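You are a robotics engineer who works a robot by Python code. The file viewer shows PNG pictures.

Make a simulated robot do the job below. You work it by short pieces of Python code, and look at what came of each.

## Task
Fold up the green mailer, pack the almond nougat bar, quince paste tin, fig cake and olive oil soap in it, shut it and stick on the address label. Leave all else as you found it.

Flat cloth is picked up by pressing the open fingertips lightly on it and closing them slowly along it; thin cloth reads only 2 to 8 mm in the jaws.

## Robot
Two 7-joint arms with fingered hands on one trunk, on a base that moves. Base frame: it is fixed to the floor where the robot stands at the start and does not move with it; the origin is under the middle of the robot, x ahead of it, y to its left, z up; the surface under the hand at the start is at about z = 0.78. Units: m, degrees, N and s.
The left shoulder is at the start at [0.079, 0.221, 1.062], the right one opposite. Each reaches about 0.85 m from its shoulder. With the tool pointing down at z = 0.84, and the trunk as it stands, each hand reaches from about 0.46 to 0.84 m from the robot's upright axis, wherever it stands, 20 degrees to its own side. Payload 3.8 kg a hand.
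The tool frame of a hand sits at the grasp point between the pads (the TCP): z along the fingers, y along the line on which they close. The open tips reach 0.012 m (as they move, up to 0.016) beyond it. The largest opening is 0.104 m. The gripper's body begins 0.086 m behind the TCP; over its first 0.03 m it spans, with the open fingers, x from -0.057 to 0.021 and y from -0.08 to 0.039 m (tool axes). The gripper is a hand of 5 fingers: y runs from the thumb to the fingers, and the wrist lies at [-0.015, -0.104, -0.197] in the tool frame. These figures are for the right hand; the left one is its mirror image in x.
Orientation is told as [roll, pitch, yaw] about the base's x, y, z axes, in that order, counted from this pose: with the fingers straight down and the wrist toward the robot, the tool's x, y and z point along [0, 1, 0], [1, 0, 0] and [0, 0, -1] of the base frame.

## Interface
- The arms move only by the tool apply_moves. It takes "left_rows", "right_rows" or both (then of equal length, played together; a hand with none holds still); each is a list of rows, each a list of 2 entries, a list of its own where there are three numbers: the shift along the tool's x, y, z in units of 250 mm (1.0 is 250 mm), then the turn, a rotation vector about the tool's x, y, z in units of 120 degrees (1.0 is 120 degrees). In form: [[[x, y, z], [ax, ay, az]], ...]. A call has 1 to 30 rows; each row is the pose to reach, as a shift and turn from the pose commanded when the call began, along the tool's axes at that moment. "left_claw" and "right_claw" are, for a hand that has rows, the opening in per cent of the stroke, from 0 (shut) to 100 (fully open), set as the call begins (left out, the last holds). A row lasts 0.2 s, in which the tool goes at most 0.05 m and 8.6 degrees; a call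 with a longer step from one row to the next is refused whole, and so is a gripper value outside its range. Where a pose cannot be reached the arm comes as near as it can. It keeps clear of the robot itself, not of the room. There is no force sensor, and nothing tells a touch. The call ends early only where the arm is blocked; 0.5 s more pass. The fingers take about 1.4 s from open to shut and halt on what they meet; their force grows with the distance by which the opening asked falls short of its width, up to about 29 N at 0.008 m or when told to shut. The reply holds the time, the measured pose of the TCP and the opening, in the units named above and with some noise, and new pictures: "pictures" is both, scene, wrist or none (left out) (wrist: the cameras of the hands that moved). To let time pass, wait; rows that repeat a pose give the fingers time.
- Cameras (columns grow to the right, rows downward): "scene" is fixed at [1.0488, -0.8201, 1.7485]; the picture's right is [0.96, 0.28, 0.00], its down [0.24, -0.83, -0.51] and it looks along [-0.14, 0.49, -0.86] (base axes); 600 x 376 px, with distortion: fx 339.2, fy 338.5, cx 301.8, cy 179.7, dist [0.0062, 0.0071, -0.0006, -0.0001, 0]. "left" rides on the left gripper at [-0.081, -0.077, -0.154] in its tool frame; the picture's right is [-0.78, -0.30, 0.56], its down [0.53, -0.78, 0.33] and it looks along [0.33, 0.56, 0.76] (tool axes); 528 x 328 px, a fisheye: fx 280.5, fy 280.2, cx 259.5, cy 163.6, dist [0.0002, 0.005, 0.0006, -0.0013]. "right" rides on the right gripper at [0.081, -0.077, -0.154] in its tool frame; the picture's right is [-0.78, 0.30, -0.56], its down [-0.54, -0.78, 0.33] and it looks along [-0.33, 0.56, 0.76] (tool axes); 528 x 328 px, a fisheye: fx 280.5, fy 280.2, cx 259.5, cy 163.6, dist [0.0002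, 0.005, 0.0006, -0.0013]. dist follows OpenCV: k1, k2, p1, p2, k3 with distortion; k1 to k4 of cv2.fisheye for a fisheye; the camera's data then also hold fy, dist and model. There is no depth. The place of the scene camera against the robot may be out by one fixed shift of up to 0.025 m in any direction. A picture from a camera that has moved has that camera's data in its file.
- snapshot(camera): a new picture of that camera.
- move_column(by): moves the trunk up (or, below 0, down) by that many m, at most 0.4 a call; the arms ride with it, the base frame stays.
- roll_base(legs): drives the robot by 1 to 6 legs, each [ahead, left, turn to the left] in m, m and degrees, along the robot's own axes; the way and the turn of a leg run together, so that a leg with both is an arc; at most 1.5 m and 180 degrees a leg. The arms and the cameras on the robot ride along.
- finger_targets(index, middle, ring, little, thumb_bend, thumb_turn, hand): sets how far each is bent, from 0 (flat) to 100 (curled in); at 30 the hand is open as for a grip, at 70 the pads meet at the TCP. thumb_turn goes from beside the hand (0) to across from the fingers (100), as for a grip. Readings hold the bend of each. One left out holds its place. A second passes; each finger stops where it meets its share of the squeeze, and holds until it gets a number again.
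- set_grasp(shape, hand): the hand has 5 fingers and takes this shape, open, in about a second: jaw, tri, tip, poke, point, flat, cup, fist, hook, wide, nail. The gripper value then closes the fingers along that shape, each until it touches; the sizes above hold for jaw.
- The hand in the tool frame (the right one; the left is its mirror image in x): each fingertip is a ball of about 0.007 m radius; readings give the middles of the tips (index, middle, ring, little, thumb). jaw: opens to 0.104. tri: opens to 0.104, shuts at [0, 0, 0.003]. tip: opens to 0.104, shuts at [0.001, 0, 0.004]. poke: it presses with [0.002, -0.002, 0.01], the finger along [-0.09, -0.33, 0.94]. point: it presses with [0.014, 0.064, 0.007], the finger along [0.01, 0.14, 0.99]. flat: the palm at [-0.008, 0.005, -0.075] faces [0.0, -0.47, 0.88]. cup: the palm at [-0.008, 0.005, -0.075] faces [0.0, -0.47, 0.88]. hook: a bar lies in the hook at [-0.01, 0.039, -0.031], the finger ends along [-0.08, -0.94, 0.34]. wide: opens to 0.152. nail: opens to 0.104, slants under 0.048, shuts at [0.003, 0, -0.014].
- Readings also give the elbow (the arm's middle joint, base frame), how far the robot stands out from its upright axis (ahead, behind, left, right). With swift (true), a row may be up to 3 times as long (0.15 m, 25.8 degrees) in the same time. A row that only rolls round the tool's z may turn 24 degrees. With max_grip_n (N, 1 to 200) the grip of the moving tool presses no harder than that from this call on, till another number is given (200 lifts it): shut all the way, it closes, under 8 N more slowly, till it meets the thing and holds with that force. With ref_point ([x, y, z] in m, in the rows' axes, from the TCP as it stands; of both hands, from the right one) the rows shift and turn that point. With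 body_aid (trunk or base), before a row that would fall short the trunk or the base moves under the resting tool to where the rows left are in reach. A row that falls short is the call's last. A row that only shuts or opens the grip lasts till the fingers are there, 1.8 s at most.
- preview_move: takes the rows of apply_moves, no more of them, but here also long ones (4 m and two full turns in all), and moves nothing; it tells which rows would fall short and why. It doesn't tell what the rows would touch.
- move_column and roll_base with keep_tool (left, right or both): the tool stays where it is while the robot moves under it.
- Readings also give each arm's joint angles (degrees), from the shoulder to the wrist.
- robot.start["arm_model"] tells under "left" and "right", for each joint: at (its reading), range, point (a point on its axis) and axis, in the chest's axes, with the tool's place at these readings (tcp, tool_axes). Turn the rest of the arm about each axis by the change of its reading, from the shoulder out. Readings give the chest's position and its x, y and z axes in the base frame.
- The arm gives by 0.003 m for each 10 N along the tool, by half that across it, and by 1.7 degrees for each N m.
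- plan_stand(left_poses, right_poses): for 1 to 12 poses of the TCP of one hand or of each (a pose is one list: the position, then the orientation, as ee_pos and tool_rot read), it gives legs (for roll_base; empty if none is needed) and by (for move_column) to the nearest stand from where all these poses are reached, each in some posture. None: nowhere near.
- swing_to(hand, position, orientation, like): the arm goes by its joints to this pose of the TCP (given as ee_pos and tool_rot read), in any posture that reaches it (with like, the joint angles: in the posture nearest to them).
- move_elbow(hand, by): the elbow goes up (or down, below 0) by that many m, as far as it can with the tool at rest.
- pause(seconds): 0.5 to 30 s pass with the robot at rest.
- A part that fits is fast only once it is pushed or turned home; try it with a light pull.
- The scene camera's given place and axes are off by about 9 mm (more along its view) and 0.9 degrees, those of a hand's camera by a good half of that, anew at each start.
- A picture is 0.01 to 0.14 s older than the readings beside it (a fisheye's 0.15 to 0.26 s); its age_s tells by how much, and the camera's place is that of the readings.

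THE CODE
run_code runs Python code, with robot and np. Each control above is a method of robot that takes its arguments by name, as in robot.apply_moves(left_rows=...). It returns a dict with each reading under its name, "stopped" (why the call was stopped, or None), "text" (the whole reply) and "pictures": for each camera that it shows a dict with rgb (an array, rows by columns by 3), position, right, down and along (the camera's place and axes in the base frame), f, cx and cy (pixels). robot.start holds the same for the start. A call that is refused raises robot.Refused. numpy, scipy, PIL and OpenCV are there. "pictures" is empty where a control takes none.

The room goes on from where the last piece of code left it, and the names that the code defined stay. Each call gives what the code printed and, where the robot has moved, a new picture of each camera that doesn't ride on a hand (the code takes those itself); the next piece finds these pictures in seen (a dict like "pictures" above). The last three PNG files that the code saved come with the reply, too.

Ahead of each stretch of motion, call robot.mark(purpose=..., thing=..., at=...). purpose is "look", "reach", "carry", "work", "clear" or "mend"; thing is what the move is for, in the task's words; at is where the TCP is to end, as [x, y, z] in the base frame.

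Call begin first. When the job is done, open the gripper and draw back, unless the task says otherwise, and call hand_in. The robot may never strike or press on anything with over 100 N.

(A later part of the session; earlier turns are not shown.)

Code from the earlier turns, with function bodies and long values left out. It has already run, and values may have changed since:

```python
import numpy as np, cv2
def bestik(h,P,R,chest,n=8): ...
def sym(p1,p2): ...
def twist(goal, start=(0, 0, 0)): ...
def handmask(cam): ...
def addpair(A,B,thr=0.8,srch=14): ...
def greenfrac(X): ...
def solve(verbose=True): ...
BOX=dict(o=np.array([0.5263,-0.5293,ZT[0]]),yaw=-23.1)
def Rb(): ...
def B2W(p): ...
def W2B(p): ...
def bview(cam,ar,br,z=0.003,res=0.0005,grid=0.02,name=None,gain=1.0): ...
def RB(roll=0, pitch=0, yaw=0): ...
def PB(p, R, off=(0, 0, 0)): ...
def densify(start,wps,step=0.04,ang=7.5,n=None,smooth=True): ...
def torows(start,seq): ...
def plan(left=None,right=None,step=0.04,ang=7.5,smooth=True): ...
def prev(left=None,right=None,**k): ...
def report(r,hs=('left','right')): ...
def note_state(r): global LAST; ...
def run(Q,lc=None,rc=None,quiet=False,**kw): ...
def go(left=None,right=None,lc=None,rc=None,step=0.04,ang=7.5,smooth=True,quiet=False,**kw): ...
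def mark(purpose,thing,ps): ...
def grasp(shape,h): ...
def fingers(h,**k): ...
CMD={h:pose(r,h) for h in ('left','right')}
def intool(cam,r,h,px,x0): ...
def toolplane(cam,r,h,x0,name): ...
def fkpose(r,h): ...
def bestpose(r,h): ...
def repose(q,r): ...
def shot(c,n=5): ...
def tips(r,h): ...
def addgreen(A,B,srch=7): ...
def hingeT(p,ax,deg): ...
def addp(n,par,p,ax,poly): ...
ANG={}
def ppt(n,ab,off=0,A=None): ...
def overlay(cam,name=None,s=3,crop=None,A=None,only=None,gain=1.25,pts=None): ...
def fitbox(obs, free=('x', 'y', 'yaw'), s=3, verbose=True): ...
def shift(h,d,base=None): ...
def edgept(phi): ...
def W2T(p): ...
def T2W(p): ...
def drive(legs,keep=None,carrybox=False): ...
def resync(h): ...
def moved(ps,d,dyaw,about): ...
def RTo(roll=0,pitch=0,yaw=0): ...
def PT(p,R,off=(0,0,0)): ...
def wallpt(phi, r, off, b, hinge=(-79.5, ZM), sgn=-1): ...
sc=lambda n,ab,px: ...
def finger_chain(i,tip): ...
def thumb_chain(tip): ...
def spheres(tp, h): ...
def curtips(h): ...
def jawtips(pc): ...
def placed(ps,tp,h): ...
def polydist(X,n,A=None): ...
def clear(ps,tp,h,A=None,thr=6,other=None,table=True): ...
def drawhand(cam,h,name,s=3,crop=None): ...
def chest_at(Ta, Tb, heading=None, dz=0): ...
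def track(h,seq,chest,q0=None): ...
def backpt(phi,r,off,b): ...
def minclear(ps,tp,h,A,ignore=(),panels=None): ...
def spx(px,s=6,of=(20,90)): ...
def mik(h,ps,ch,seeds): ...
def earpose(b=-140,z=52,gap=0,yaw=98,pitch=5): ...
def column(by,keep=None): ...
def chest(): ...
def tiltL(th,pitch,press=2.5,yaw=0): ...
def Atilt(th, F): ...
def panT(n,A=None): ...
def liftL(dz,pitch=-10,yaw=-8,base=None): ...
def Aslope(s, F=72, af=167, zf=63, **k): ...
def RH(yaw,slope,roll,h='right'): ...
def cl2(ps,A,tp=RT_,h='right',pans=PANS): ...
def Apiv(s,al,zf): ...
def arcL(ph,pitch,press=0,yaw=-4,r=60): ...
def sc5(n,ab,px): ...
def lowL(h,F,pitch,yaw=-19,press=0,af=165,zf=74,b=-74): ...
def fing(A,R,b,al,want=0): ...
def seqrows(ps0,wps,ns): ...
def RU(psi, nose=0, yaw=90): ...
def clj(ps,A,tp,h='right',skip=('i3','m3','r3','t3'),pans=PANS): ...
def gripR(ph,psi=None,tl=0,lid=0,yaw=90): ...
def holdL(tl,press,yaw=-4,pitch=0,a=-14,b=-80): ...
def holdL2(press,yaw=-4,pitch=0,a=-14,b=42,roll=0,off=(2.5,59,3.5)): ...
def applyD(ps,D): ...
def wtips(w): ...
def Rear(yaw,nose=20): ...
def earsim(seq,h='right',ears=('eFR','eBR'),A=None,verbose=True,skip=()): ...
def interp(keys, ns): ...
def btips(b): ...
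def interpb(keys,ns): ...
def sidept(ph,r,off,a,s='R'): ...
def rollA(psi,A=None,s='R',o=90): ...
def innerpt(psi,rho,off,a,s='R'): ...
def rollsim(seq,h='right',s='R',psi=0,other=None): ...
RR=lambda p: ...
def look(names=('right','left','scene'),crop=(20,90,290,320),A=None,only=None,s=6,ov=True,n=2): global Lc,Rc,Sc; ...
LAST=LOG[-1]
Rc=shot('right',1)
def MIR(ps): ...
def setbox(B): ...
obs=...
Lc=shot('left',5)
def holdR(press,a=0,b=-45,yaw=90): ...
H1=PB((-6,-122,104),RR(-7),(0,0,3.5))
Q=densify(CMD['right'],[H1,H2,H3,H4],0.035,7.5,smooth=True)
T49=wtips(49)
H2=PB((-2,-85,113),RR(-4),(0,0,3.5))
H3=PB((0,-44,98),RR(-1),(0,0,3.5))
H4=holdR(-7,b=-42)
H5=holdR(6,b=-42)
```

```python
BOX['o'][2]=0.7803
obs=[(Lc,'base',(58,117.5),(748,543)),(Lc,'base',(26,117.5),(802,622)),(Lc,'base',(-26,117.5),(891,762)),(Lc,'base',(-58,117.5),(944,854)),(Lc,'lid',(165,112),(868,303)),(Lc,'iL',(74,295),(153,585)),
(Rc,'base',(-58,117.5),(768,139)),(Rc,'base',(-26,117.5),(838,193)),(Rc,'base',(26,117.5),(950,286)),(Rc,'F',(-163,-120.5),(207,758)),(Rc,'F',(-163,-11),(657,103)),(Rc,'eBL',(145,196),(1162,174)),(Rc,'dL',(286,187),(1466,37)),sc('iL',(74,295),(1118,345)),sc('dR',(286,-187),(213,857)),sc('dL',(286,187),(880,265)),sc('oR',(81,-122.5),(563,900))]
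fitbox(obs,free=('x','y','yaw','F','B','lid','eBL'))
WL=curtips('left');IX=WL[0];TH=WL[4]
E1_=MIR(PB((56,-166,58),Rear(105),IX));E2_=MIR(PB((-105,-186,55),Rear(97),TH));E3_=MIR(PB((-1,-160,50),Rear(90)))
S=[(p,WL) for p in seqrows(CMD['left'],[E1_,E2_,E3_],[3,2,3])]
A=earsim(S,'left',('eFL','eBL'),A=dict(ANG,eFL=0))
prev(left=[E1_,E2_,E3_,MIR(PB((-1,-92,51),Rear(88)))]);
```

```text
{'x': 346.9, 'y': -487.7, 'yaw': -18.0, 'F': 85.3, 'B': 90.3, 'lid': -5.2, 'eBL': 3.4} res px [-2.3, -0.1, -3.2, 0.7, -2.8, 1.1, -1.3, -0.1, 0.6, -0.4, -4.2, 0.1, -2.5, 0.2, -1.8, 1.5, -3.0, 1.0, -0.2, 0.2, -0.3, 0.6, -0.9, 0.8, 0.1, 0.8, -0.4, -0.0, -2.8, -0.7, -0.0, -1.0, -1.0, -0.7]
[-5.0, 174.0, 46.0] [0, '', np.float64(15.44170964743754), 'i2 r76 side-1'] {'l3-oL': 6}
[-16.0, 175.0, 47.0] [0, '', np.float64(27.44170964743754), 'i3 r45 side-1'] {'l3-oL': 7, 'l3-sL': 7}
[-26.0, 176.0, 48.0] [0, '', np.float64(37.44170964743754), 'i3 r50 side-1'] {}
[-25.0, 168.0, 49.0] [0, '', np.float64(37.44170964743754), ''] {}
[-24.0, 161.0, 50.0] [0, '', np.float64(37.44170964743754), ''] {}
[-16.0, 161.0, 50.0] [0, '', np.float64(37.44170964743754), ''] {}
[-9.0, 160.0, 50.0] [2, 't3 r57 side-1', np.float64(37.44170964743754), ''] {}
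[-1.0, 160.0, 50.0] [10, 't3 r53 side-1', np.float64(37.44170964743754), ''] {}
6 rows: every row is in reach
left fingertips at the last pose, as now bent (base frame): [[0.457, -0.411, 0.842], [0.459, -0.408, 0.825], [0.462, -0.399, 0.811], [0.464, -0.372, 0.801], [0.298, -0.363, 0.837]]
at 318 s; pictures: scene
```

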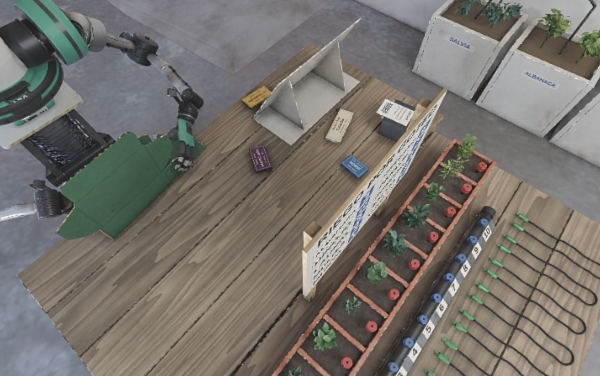

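```python
mark('work','green mailer: fold the left ears in',E3_)
run({'left':seqrows(CMD['left'],[E1_,E2_,E3_],[3,2,2])},quiet=True)
fingers('left',index=51,middle=51,ring=53,little=53,thumb_bend=52);resync('left');report(LAST,['left'])
look(('left','right'),A=dict(ANG,eBL=62,eFL=62))
```

```text
MSG ["left joints allow a turn about the tool's z of: [180.0, -160.0]"]
left [48.0, 48.0, 53.0, 53.0, 12.0, 100.0] [[-5.5, 36.8, 3.6], [12.3, 36.4, 3.9], [26.8, 30.2, 0.2], [42.8, 31.9, -11.7], [17.9, -67.6, -3.9]]
left tcp [  0.  159.   50.4] err [0.4 0.1 0.2] [ 0.  -0.  -0.1] w 0.091 bend [48.0, 48.0, 53.0, 53.0, 12.0, 100.0] q [-14.0, 43.6, 5.1, 118.6, 102.3, -33.6, 12.8]
   tips [[36.4, 153.7, 54.1], [36.0, 159.4, 37.3], [29.7, 167.8, 24.9], [31.4, 184.4, 13.8], [-68.0, 168.5, 34.8]]
at 322 s; pictures: scene, a.png, b.png
```

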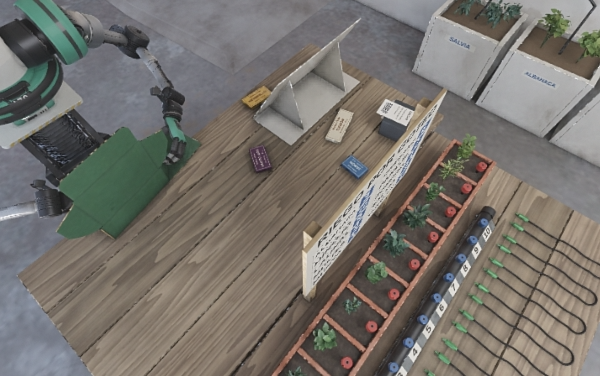

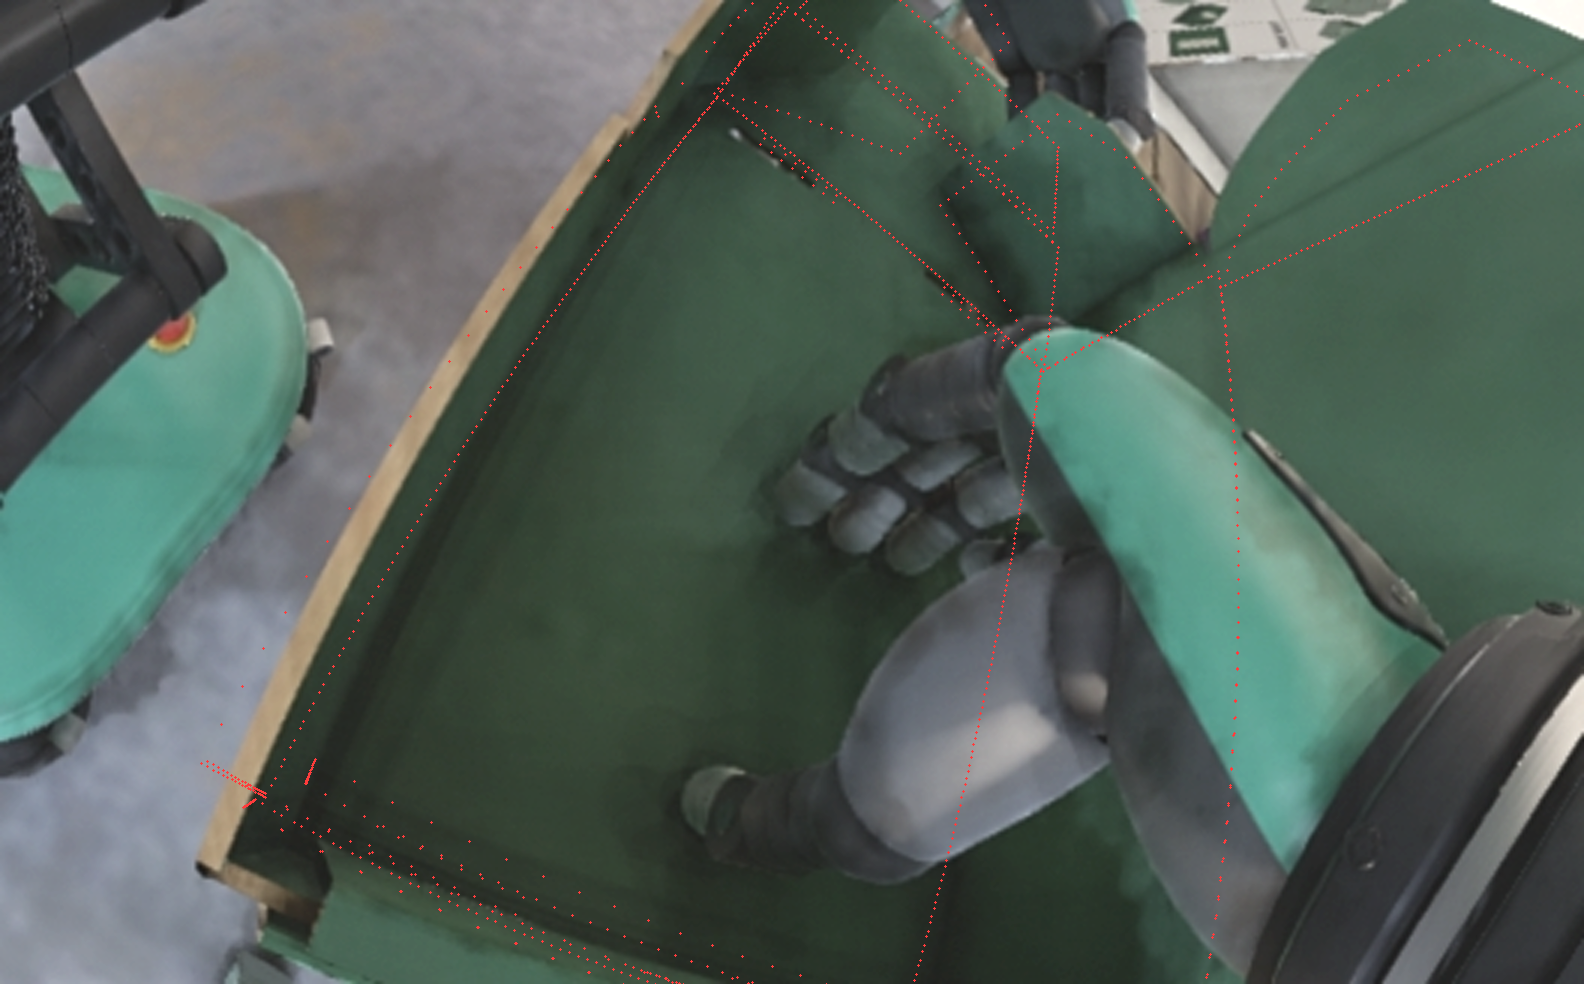

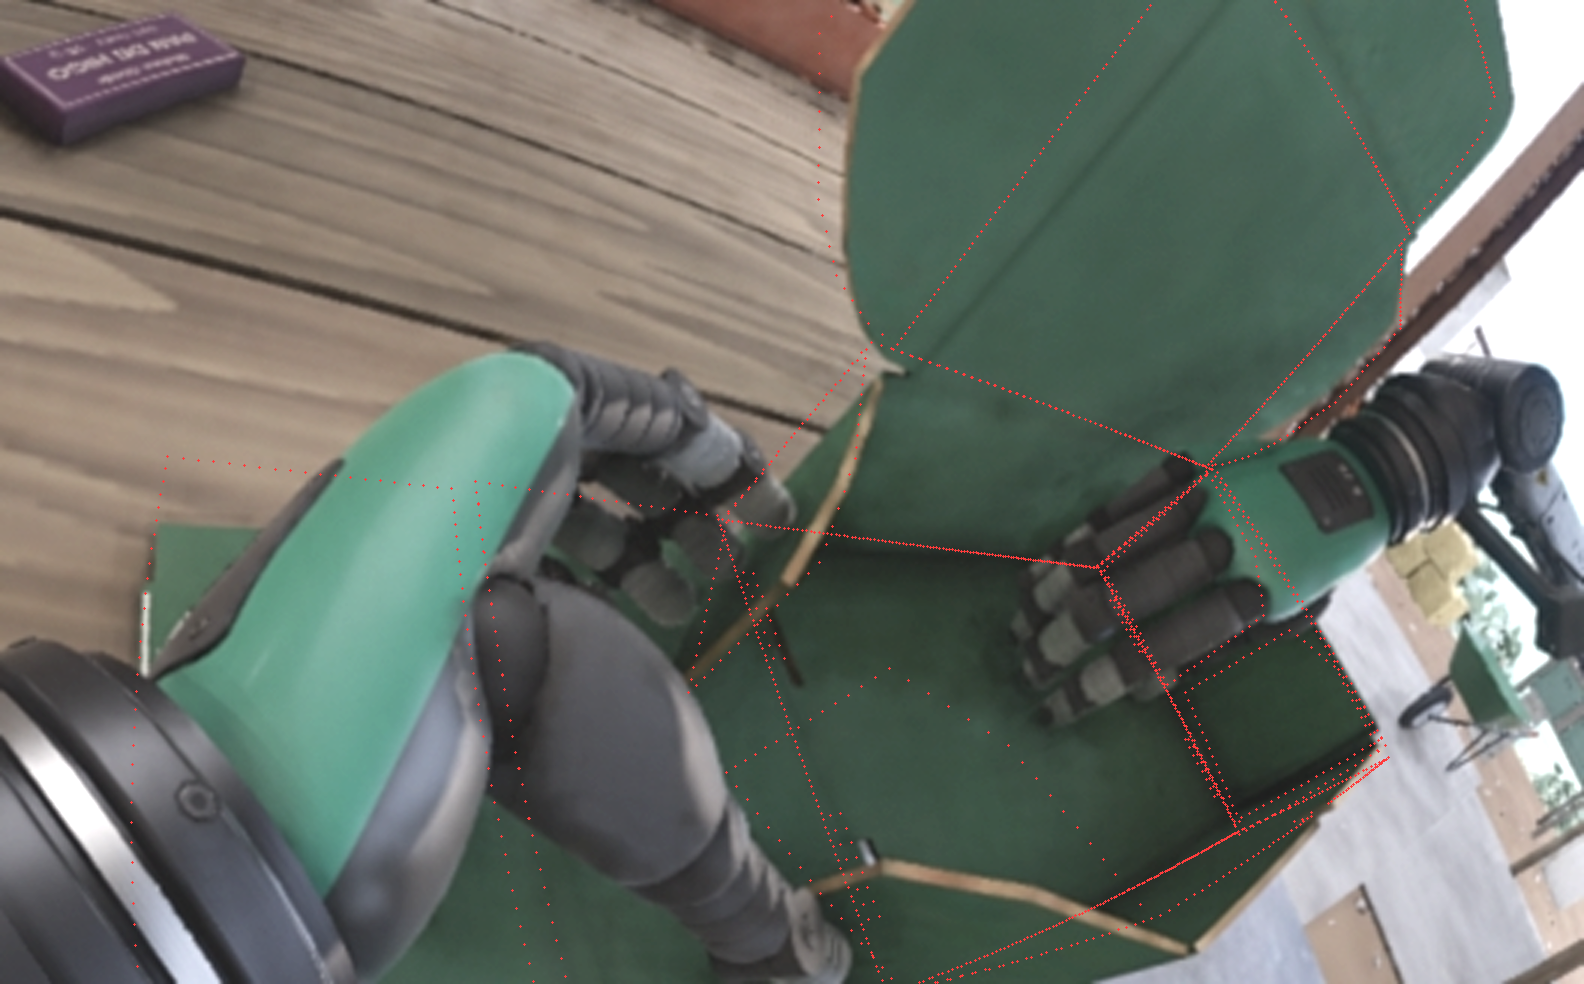

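```python
obs=[(Lc,'base',(26,117.5),(799,683)),(Lc,'lid',(165,112),(905,373)),(Lc,'iL',(74,295),(157,527)),(Lc,'eBL',(160,120.5),(879,381)),(Lc,'eBL',(157,170),(822,520)),(Lc,'eBL',(145,196),(790,580)),(Lc,'eFL',(-160.5,120.5),(1192,948)),(Lc,'eFL',(-158,170),(1040,893)),(Lc,'eFL',(-146,196),(882,866)),(Lc,'dL',(230,187),(858,72)),(Lc,'F',(-163,11),(1320,815)),
(Rc,'base',(-58,117.5),(733,132)),(Rc,'base',(-26,117.5),(813,183)),(Rc,'base',(26,117.5),(928,272)),(Rc,'F',(-163,-120.5),(205,868)),(Rc,'F',(-163,-11),(617,120)),(Rc,'eBL',(145,196),(1050,93))]
ANG.update(eBL=60,eFL=35)
fitbox(obs,free=('x','y','yaw','F','B','lid','eBL','eFL','tz','rx'))
print(W2T(BOX['o']));report(LAST)
overlay(Lc,'b.png');overlay(Rc,'a.png');
```

```text
{'x': 343.5, 'y': -490.5, 'yaw': -14.3, 'F': 84.6, 'B': 91.8, 'lid': -1.3, 'eBL': 49.2, 'eFL': 34.4, 'tz': 0.9, 'rx': -0.2} res px [-1.1, 0.8, 2.3, -0.9, -1.2, -1.2, 0.5, -1.3, 6.5, -13.0, -1.6, 0.7, 0.3, 0.5, -1.1, 0.1, 0.4, -0.1, -0.1, 0.1, 1.9, 1.4, -0.3, 0.3, -1.4, 1.7, -1.7, 1.3, -0.1, 0.1, 1.0, 0.3, -1.4, -0.5]
[-183.32491847  -36.03871078    1.8       ]
left tcp [ 12.9 162.3  50.4] err [0.4 0.1 0.2] [ 0.  -0.  -0.1] w 0.091 bend [48.0, 48.0, 53.0, 53.0, 12.0, 100.0] q [-14.0, 43.6, 5.1, 118.6, 102.3, -33.6, 12.8]
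   tips [[48.9, 154.6, 54.1], [48.8, 160.3, 37.3], [43.2, 169.1, 24.9], [45.9, 185.5, 13.8], [-54.4, 176.1, 34.8]]
right tcp [  2.1 -38.2  14.7] err [0.1 1.3 7.5] [ 0.2 -0.3  0.2] w 0.0629 bend [46.0, 45.0, 43.0, 44.0, 46.0, 100.0] q [68.5, 38.7, -69.1, 98.7, -88.8, 65.3, 134.0]
   tips [[-2.8, 0.0, 10.6], [14.3, 1.9, 12.0], [30.7, 2.4, 15.9], [45.0, 1.3, 27.6], [-1.0, -77.3, 11.4]]
at 322 s; pictures: b.png, a.png
```

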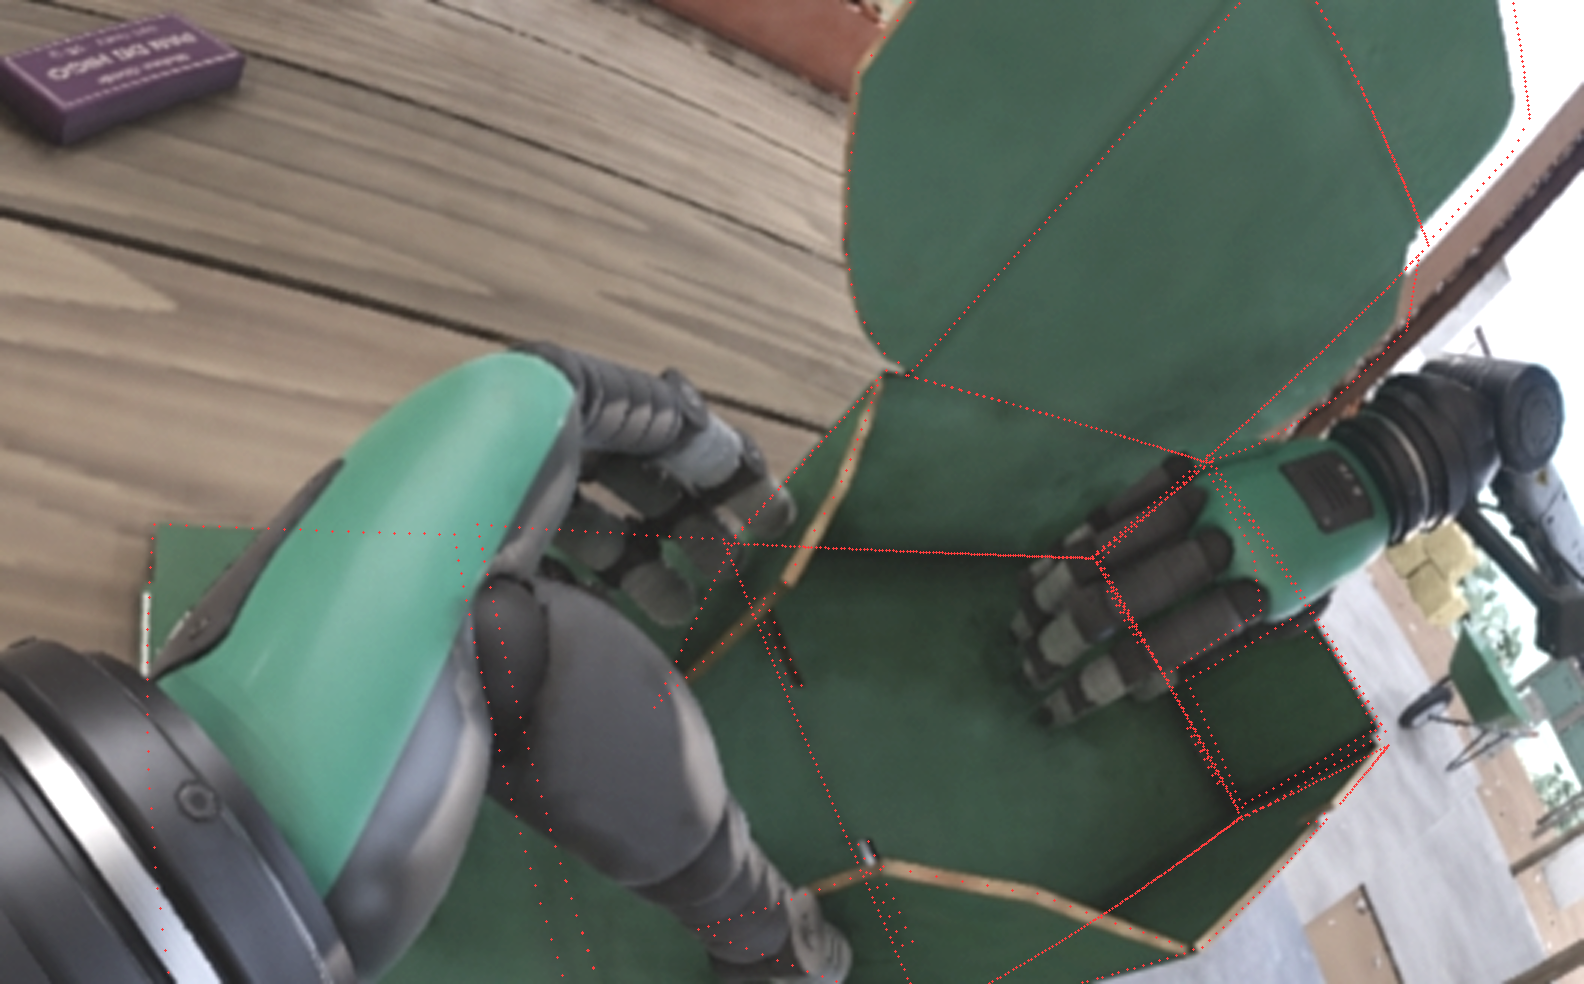

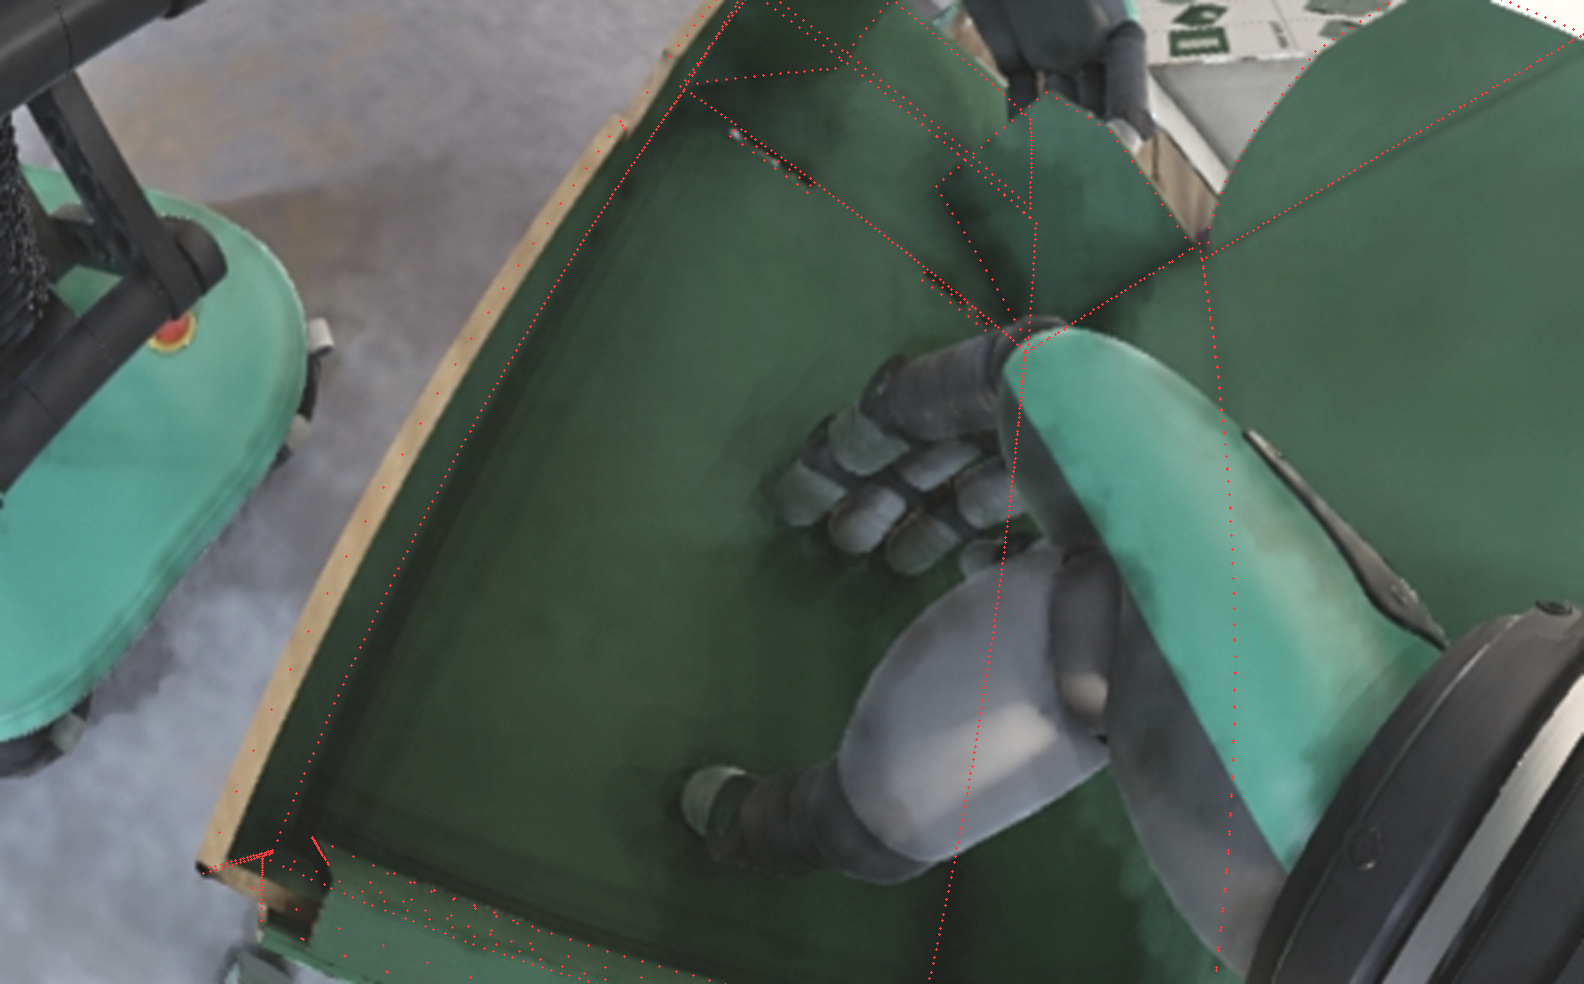

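```python
ANG.update(tz=0,rx=0)
fingers('left',index=59,middle=59,ring=59,little=58,thumb_bend=42);report(LAST,['left'])
look(('left','right'),A=dict(ANG,eBL=62,eFL=62))
```

```text
left [53.0, 59.0, 59.0, 57.0, 34.0, 100.0] [[-6.7, 26.9, 6.1], [12.2, 21.2, 3.6], [26.9, 22.2, 0.1], [41.9, 26.9, -11.6], [14.3, -63.3, -2.1]]
left tcp [ 12.4 162.4  50.8] err [-0.1  0.3  0.6] [ 0.1 -0.   0. ] w 0.0781 bend [53.0, 59.0, 59.0, 57.0, 34.0, 100.0] q [-14.2, 43.6, 5.2, 118.8, 102.3, -33.7, 12.8]
   tips [[38.0, 152.4, 54.7], [32.8, 161.4, 37.8], [34.3, 169.6, 25.1], [40.0, 185.4, 14.9], [-51.1, 172.9, 37.9]]
at 323 s; pictures: scene, a.png, b.png
```

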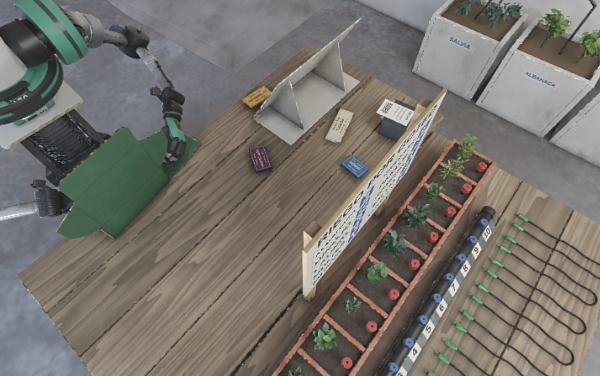

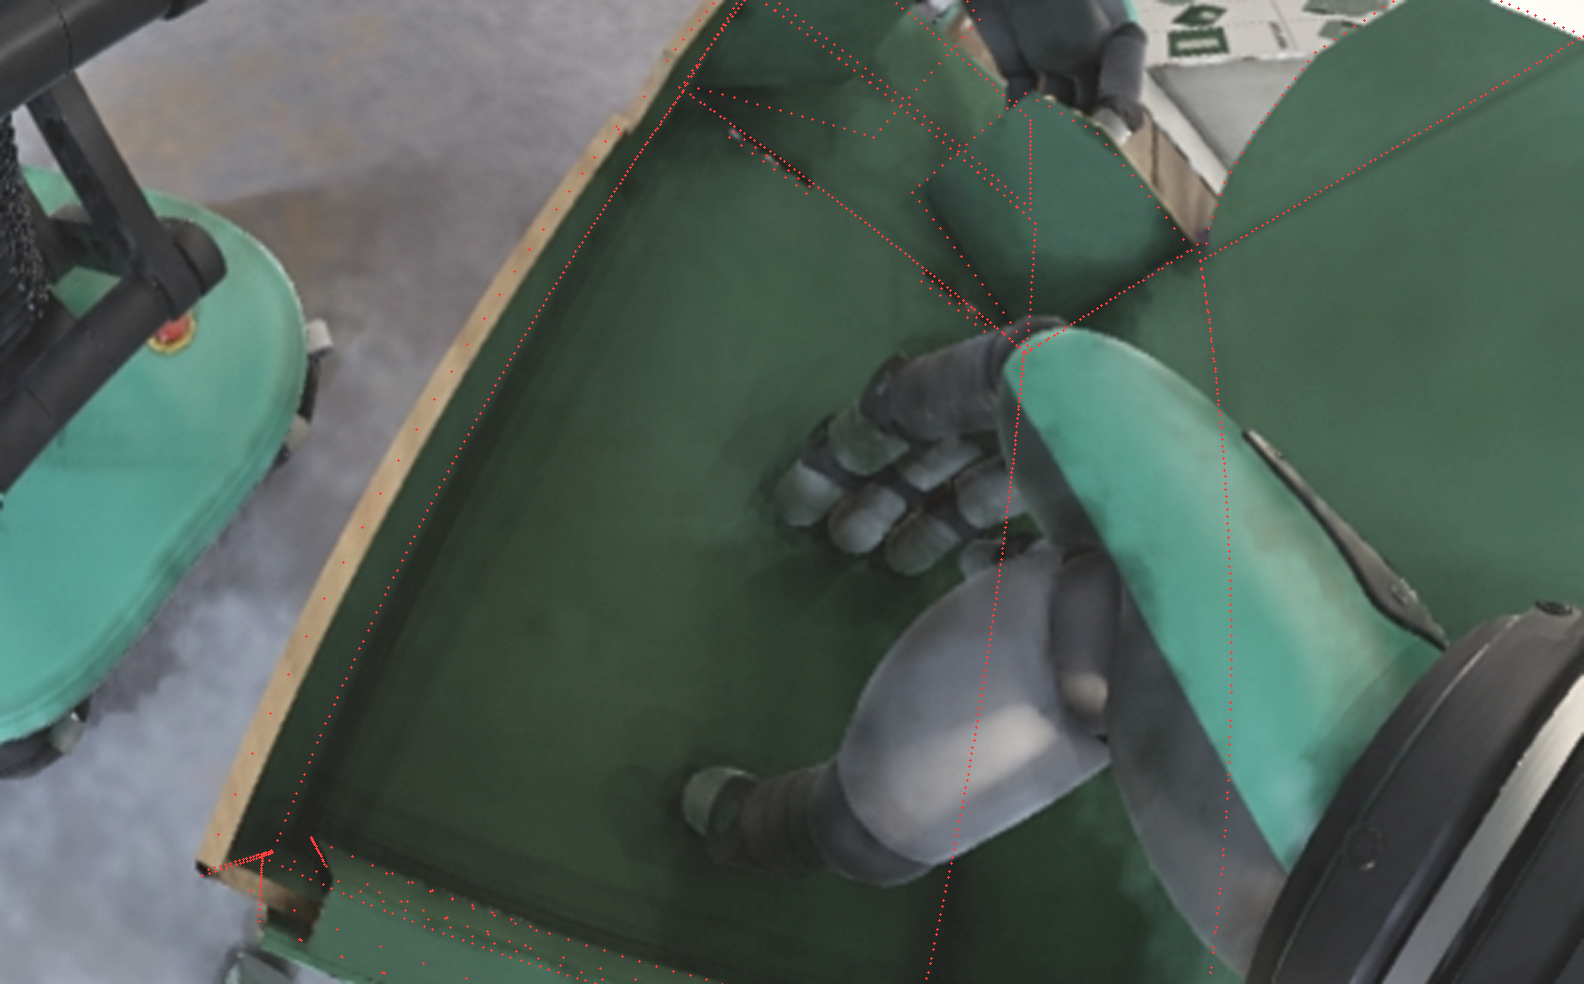

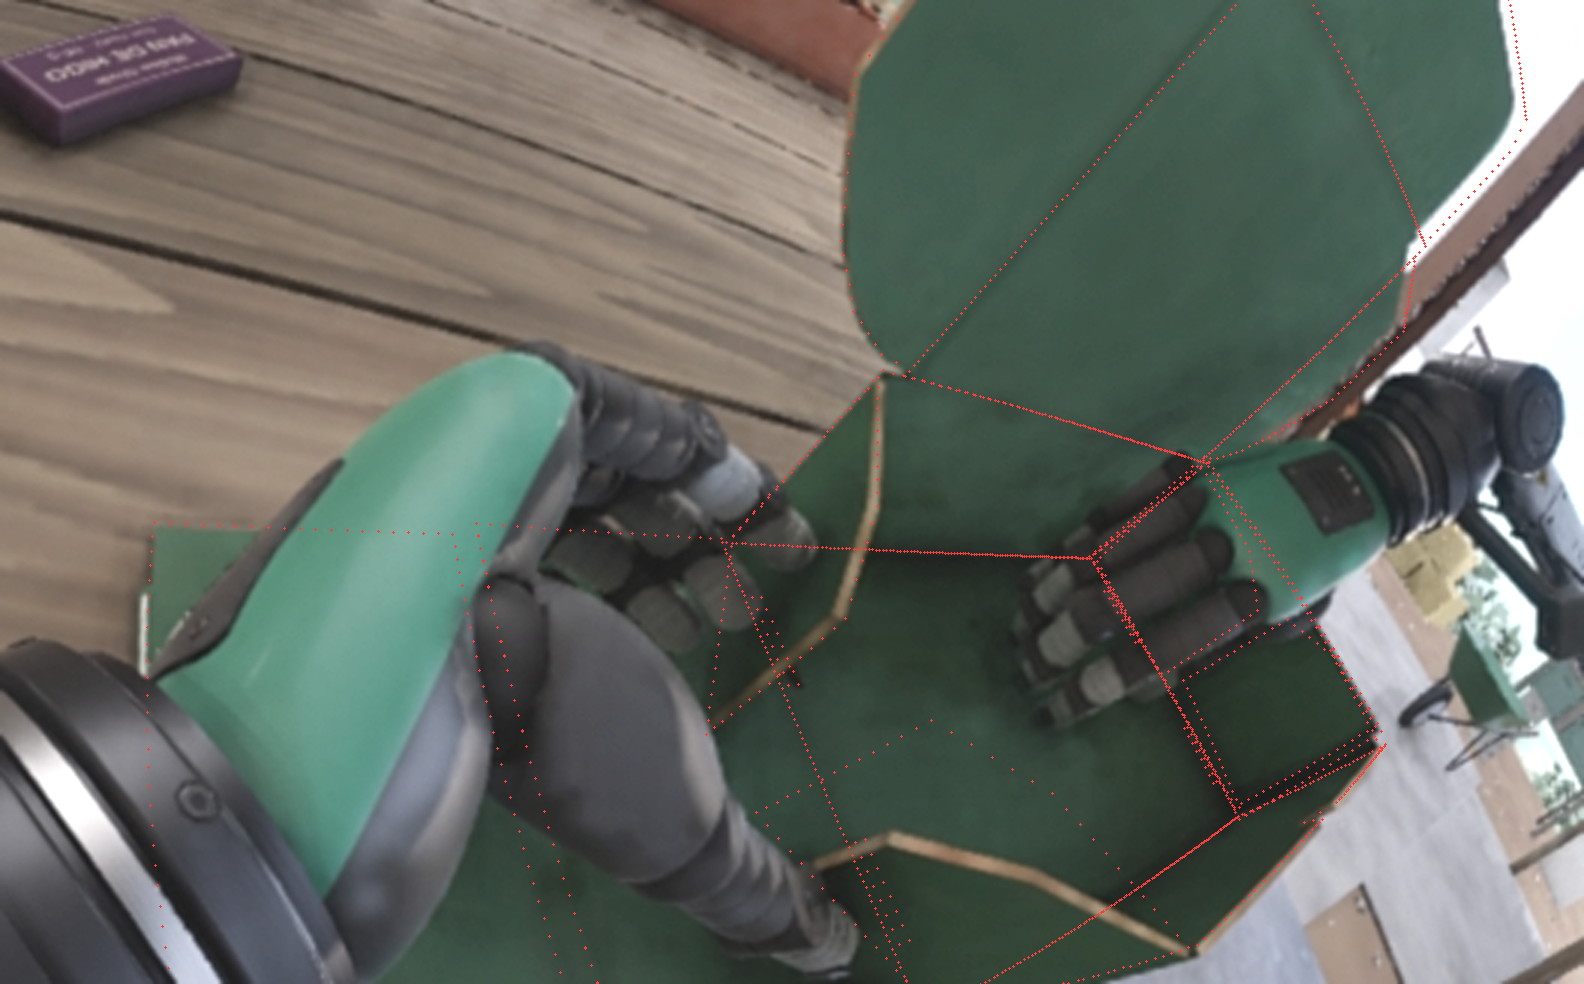

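```python
fingers('left',thumb_bend=46,thumb_turn=100);report(LAST,['left'])
look(('left',),A=dict(ANG,eBL=62,eFL=58))
```

```text
left [52.0, 59.0, 59.0, 57.0, 42.0, 100.0] [[-7.7, 27.3, 6.2], [10.4, 19.9, 4.2], [26.9, 22.2, 0.1], [41.9, 26.9, -11.6], [4.9, -44.6, 1.8]]
left tcp [ 12.4 163.8  49.7] err [-0.1  1.6 -0.5] [-0.2  0.1 -0.1] w 0.0586 bend [52.0, 59.0, 59.0, 57.0, 42.0, 100.0] q [-14.2, 43.6, 5.3, 118.8, 102.3, -33.6, 12.9]
   tips [[38.7, 153.0, 55.4], [31.8, 161.4, 39.0], [34.7, 170.6, 24.9], [40.3, 186.3, 14.6], [-32.5, 165.8, 45.2]]
at 325 s; pictures: scene, b.png
```

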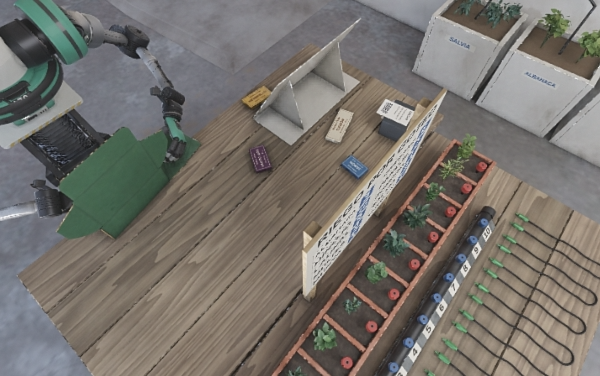

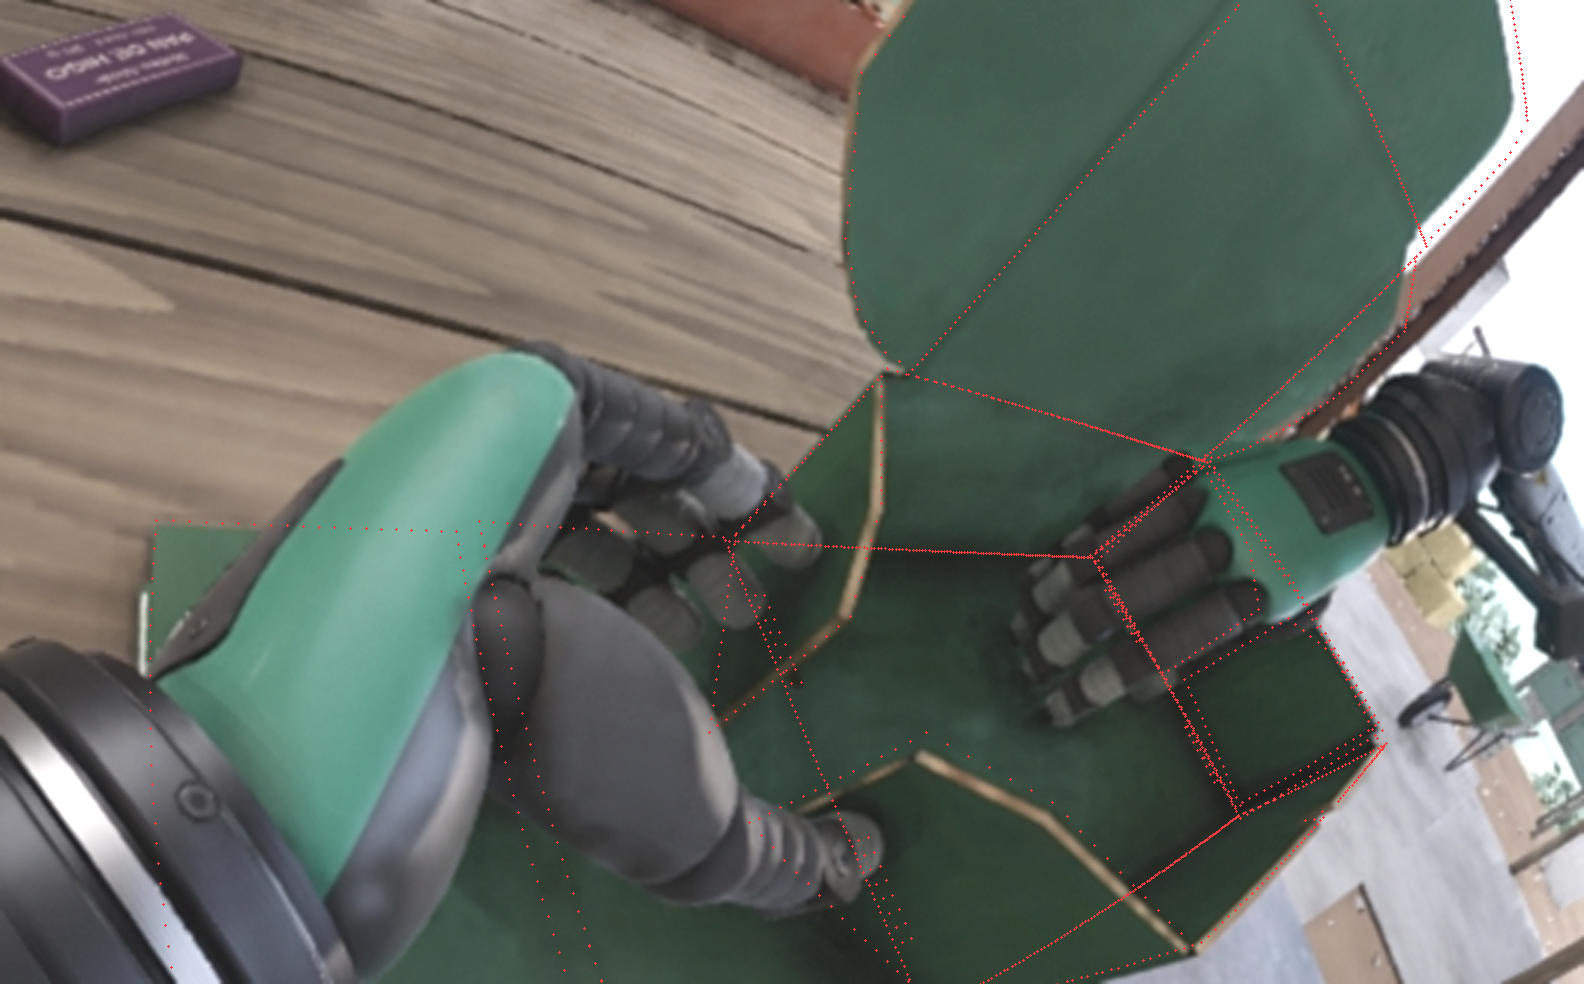

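```python
resync('left');t=W2B(tips(LAST,'left'))*1000
def tipmove(h,t,pi_,pt_,dz=0):
    m0=(t[0]+t[4])/2;m1=(np.array(pi_)+np.array(pt_))/2;v=np.array(pi_)-np.array(pt_)
    dy=np.degrees(np.arctan2(v[1],v[0])-np.arctan2(*(t[0]-t[4])[1::-1]));d=np.r_[m1-m0[:2],dz]
    return moved(CMD[h],Rb()@d/1000,dy,B2W(m0/1000))
N1=tipmove('left',t,(37,124),(-34,126),2);N2=tipmove('left',t,(38.5,88.5),(-33.5,87.5),3)
TL=curtips('left')
earsim([(p,TL) for p in seqrows(CMD['left'],[N1,N2],[3,3])],'left',('eFL','eBL'),A=dict(ANG,eFL=50,eBL=58,B=86,F=84))
mark('work','green mailer: fold the left ears in',N2)
run({'left':seqrows(CMD['left'],[N1,N2],[4,4])})
look(('left','right'),A=dict(ANG,eBL=137,eFL=137,B=85),n=1)
```

```text
[11.0, 152.0, 51.0] [67, 't3 r59 side-1', 73, 'i3 r49 side-1'] {'l3-oL': 5}
[11.0, 141.0, 52.0] [80, 't3 r52 side-1', 85, 'i3 r46 side-1'] {'l3-oL': 6}
[10.0, 130.0, 52.0] [95, 't3 r48 side-1', 97, 'i3 r44 side-1'] {'l3-oL': 6}
[10.0, 118.0, 53.0] [109, 't3 r49 side-1', 112, 'i3 r45 side-1'] {'l3-oL': 7}
[10.0, 106.0, 53.0] [122, 't3 r53 side-1', 125, 'i3 r48 side-1'] {'l3-oL': 7}
[11.0, 93.0, 53.0] [133, 't3 r59 side-1', 135, 'i3 r54 side-1'] {}
MSG ["left joints allow a turn about the tool's z of: [10.0, -130.0]"]
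left tcp [10.2 94.7 53.8] err [-0.4  1.4  0.5] [ 0.1 -0.2 -0.1] w 0.056 bend [53.0, 59.0, 59.0, 57.0, 43.0, 100.0] q [-12.5, 33.0, -5.3, 128.1, 54.1, -25.8, 50.6]
   tips [[37.6, 88.8, 60.1], [29.8, 95.9, 43.0], [30.9, 105.6, 28.8], [33.6, 122.1, 18.7], [-32.5, 89.1, 47.4]]
at 327 s; pictures: scene, a.png, b.png
```

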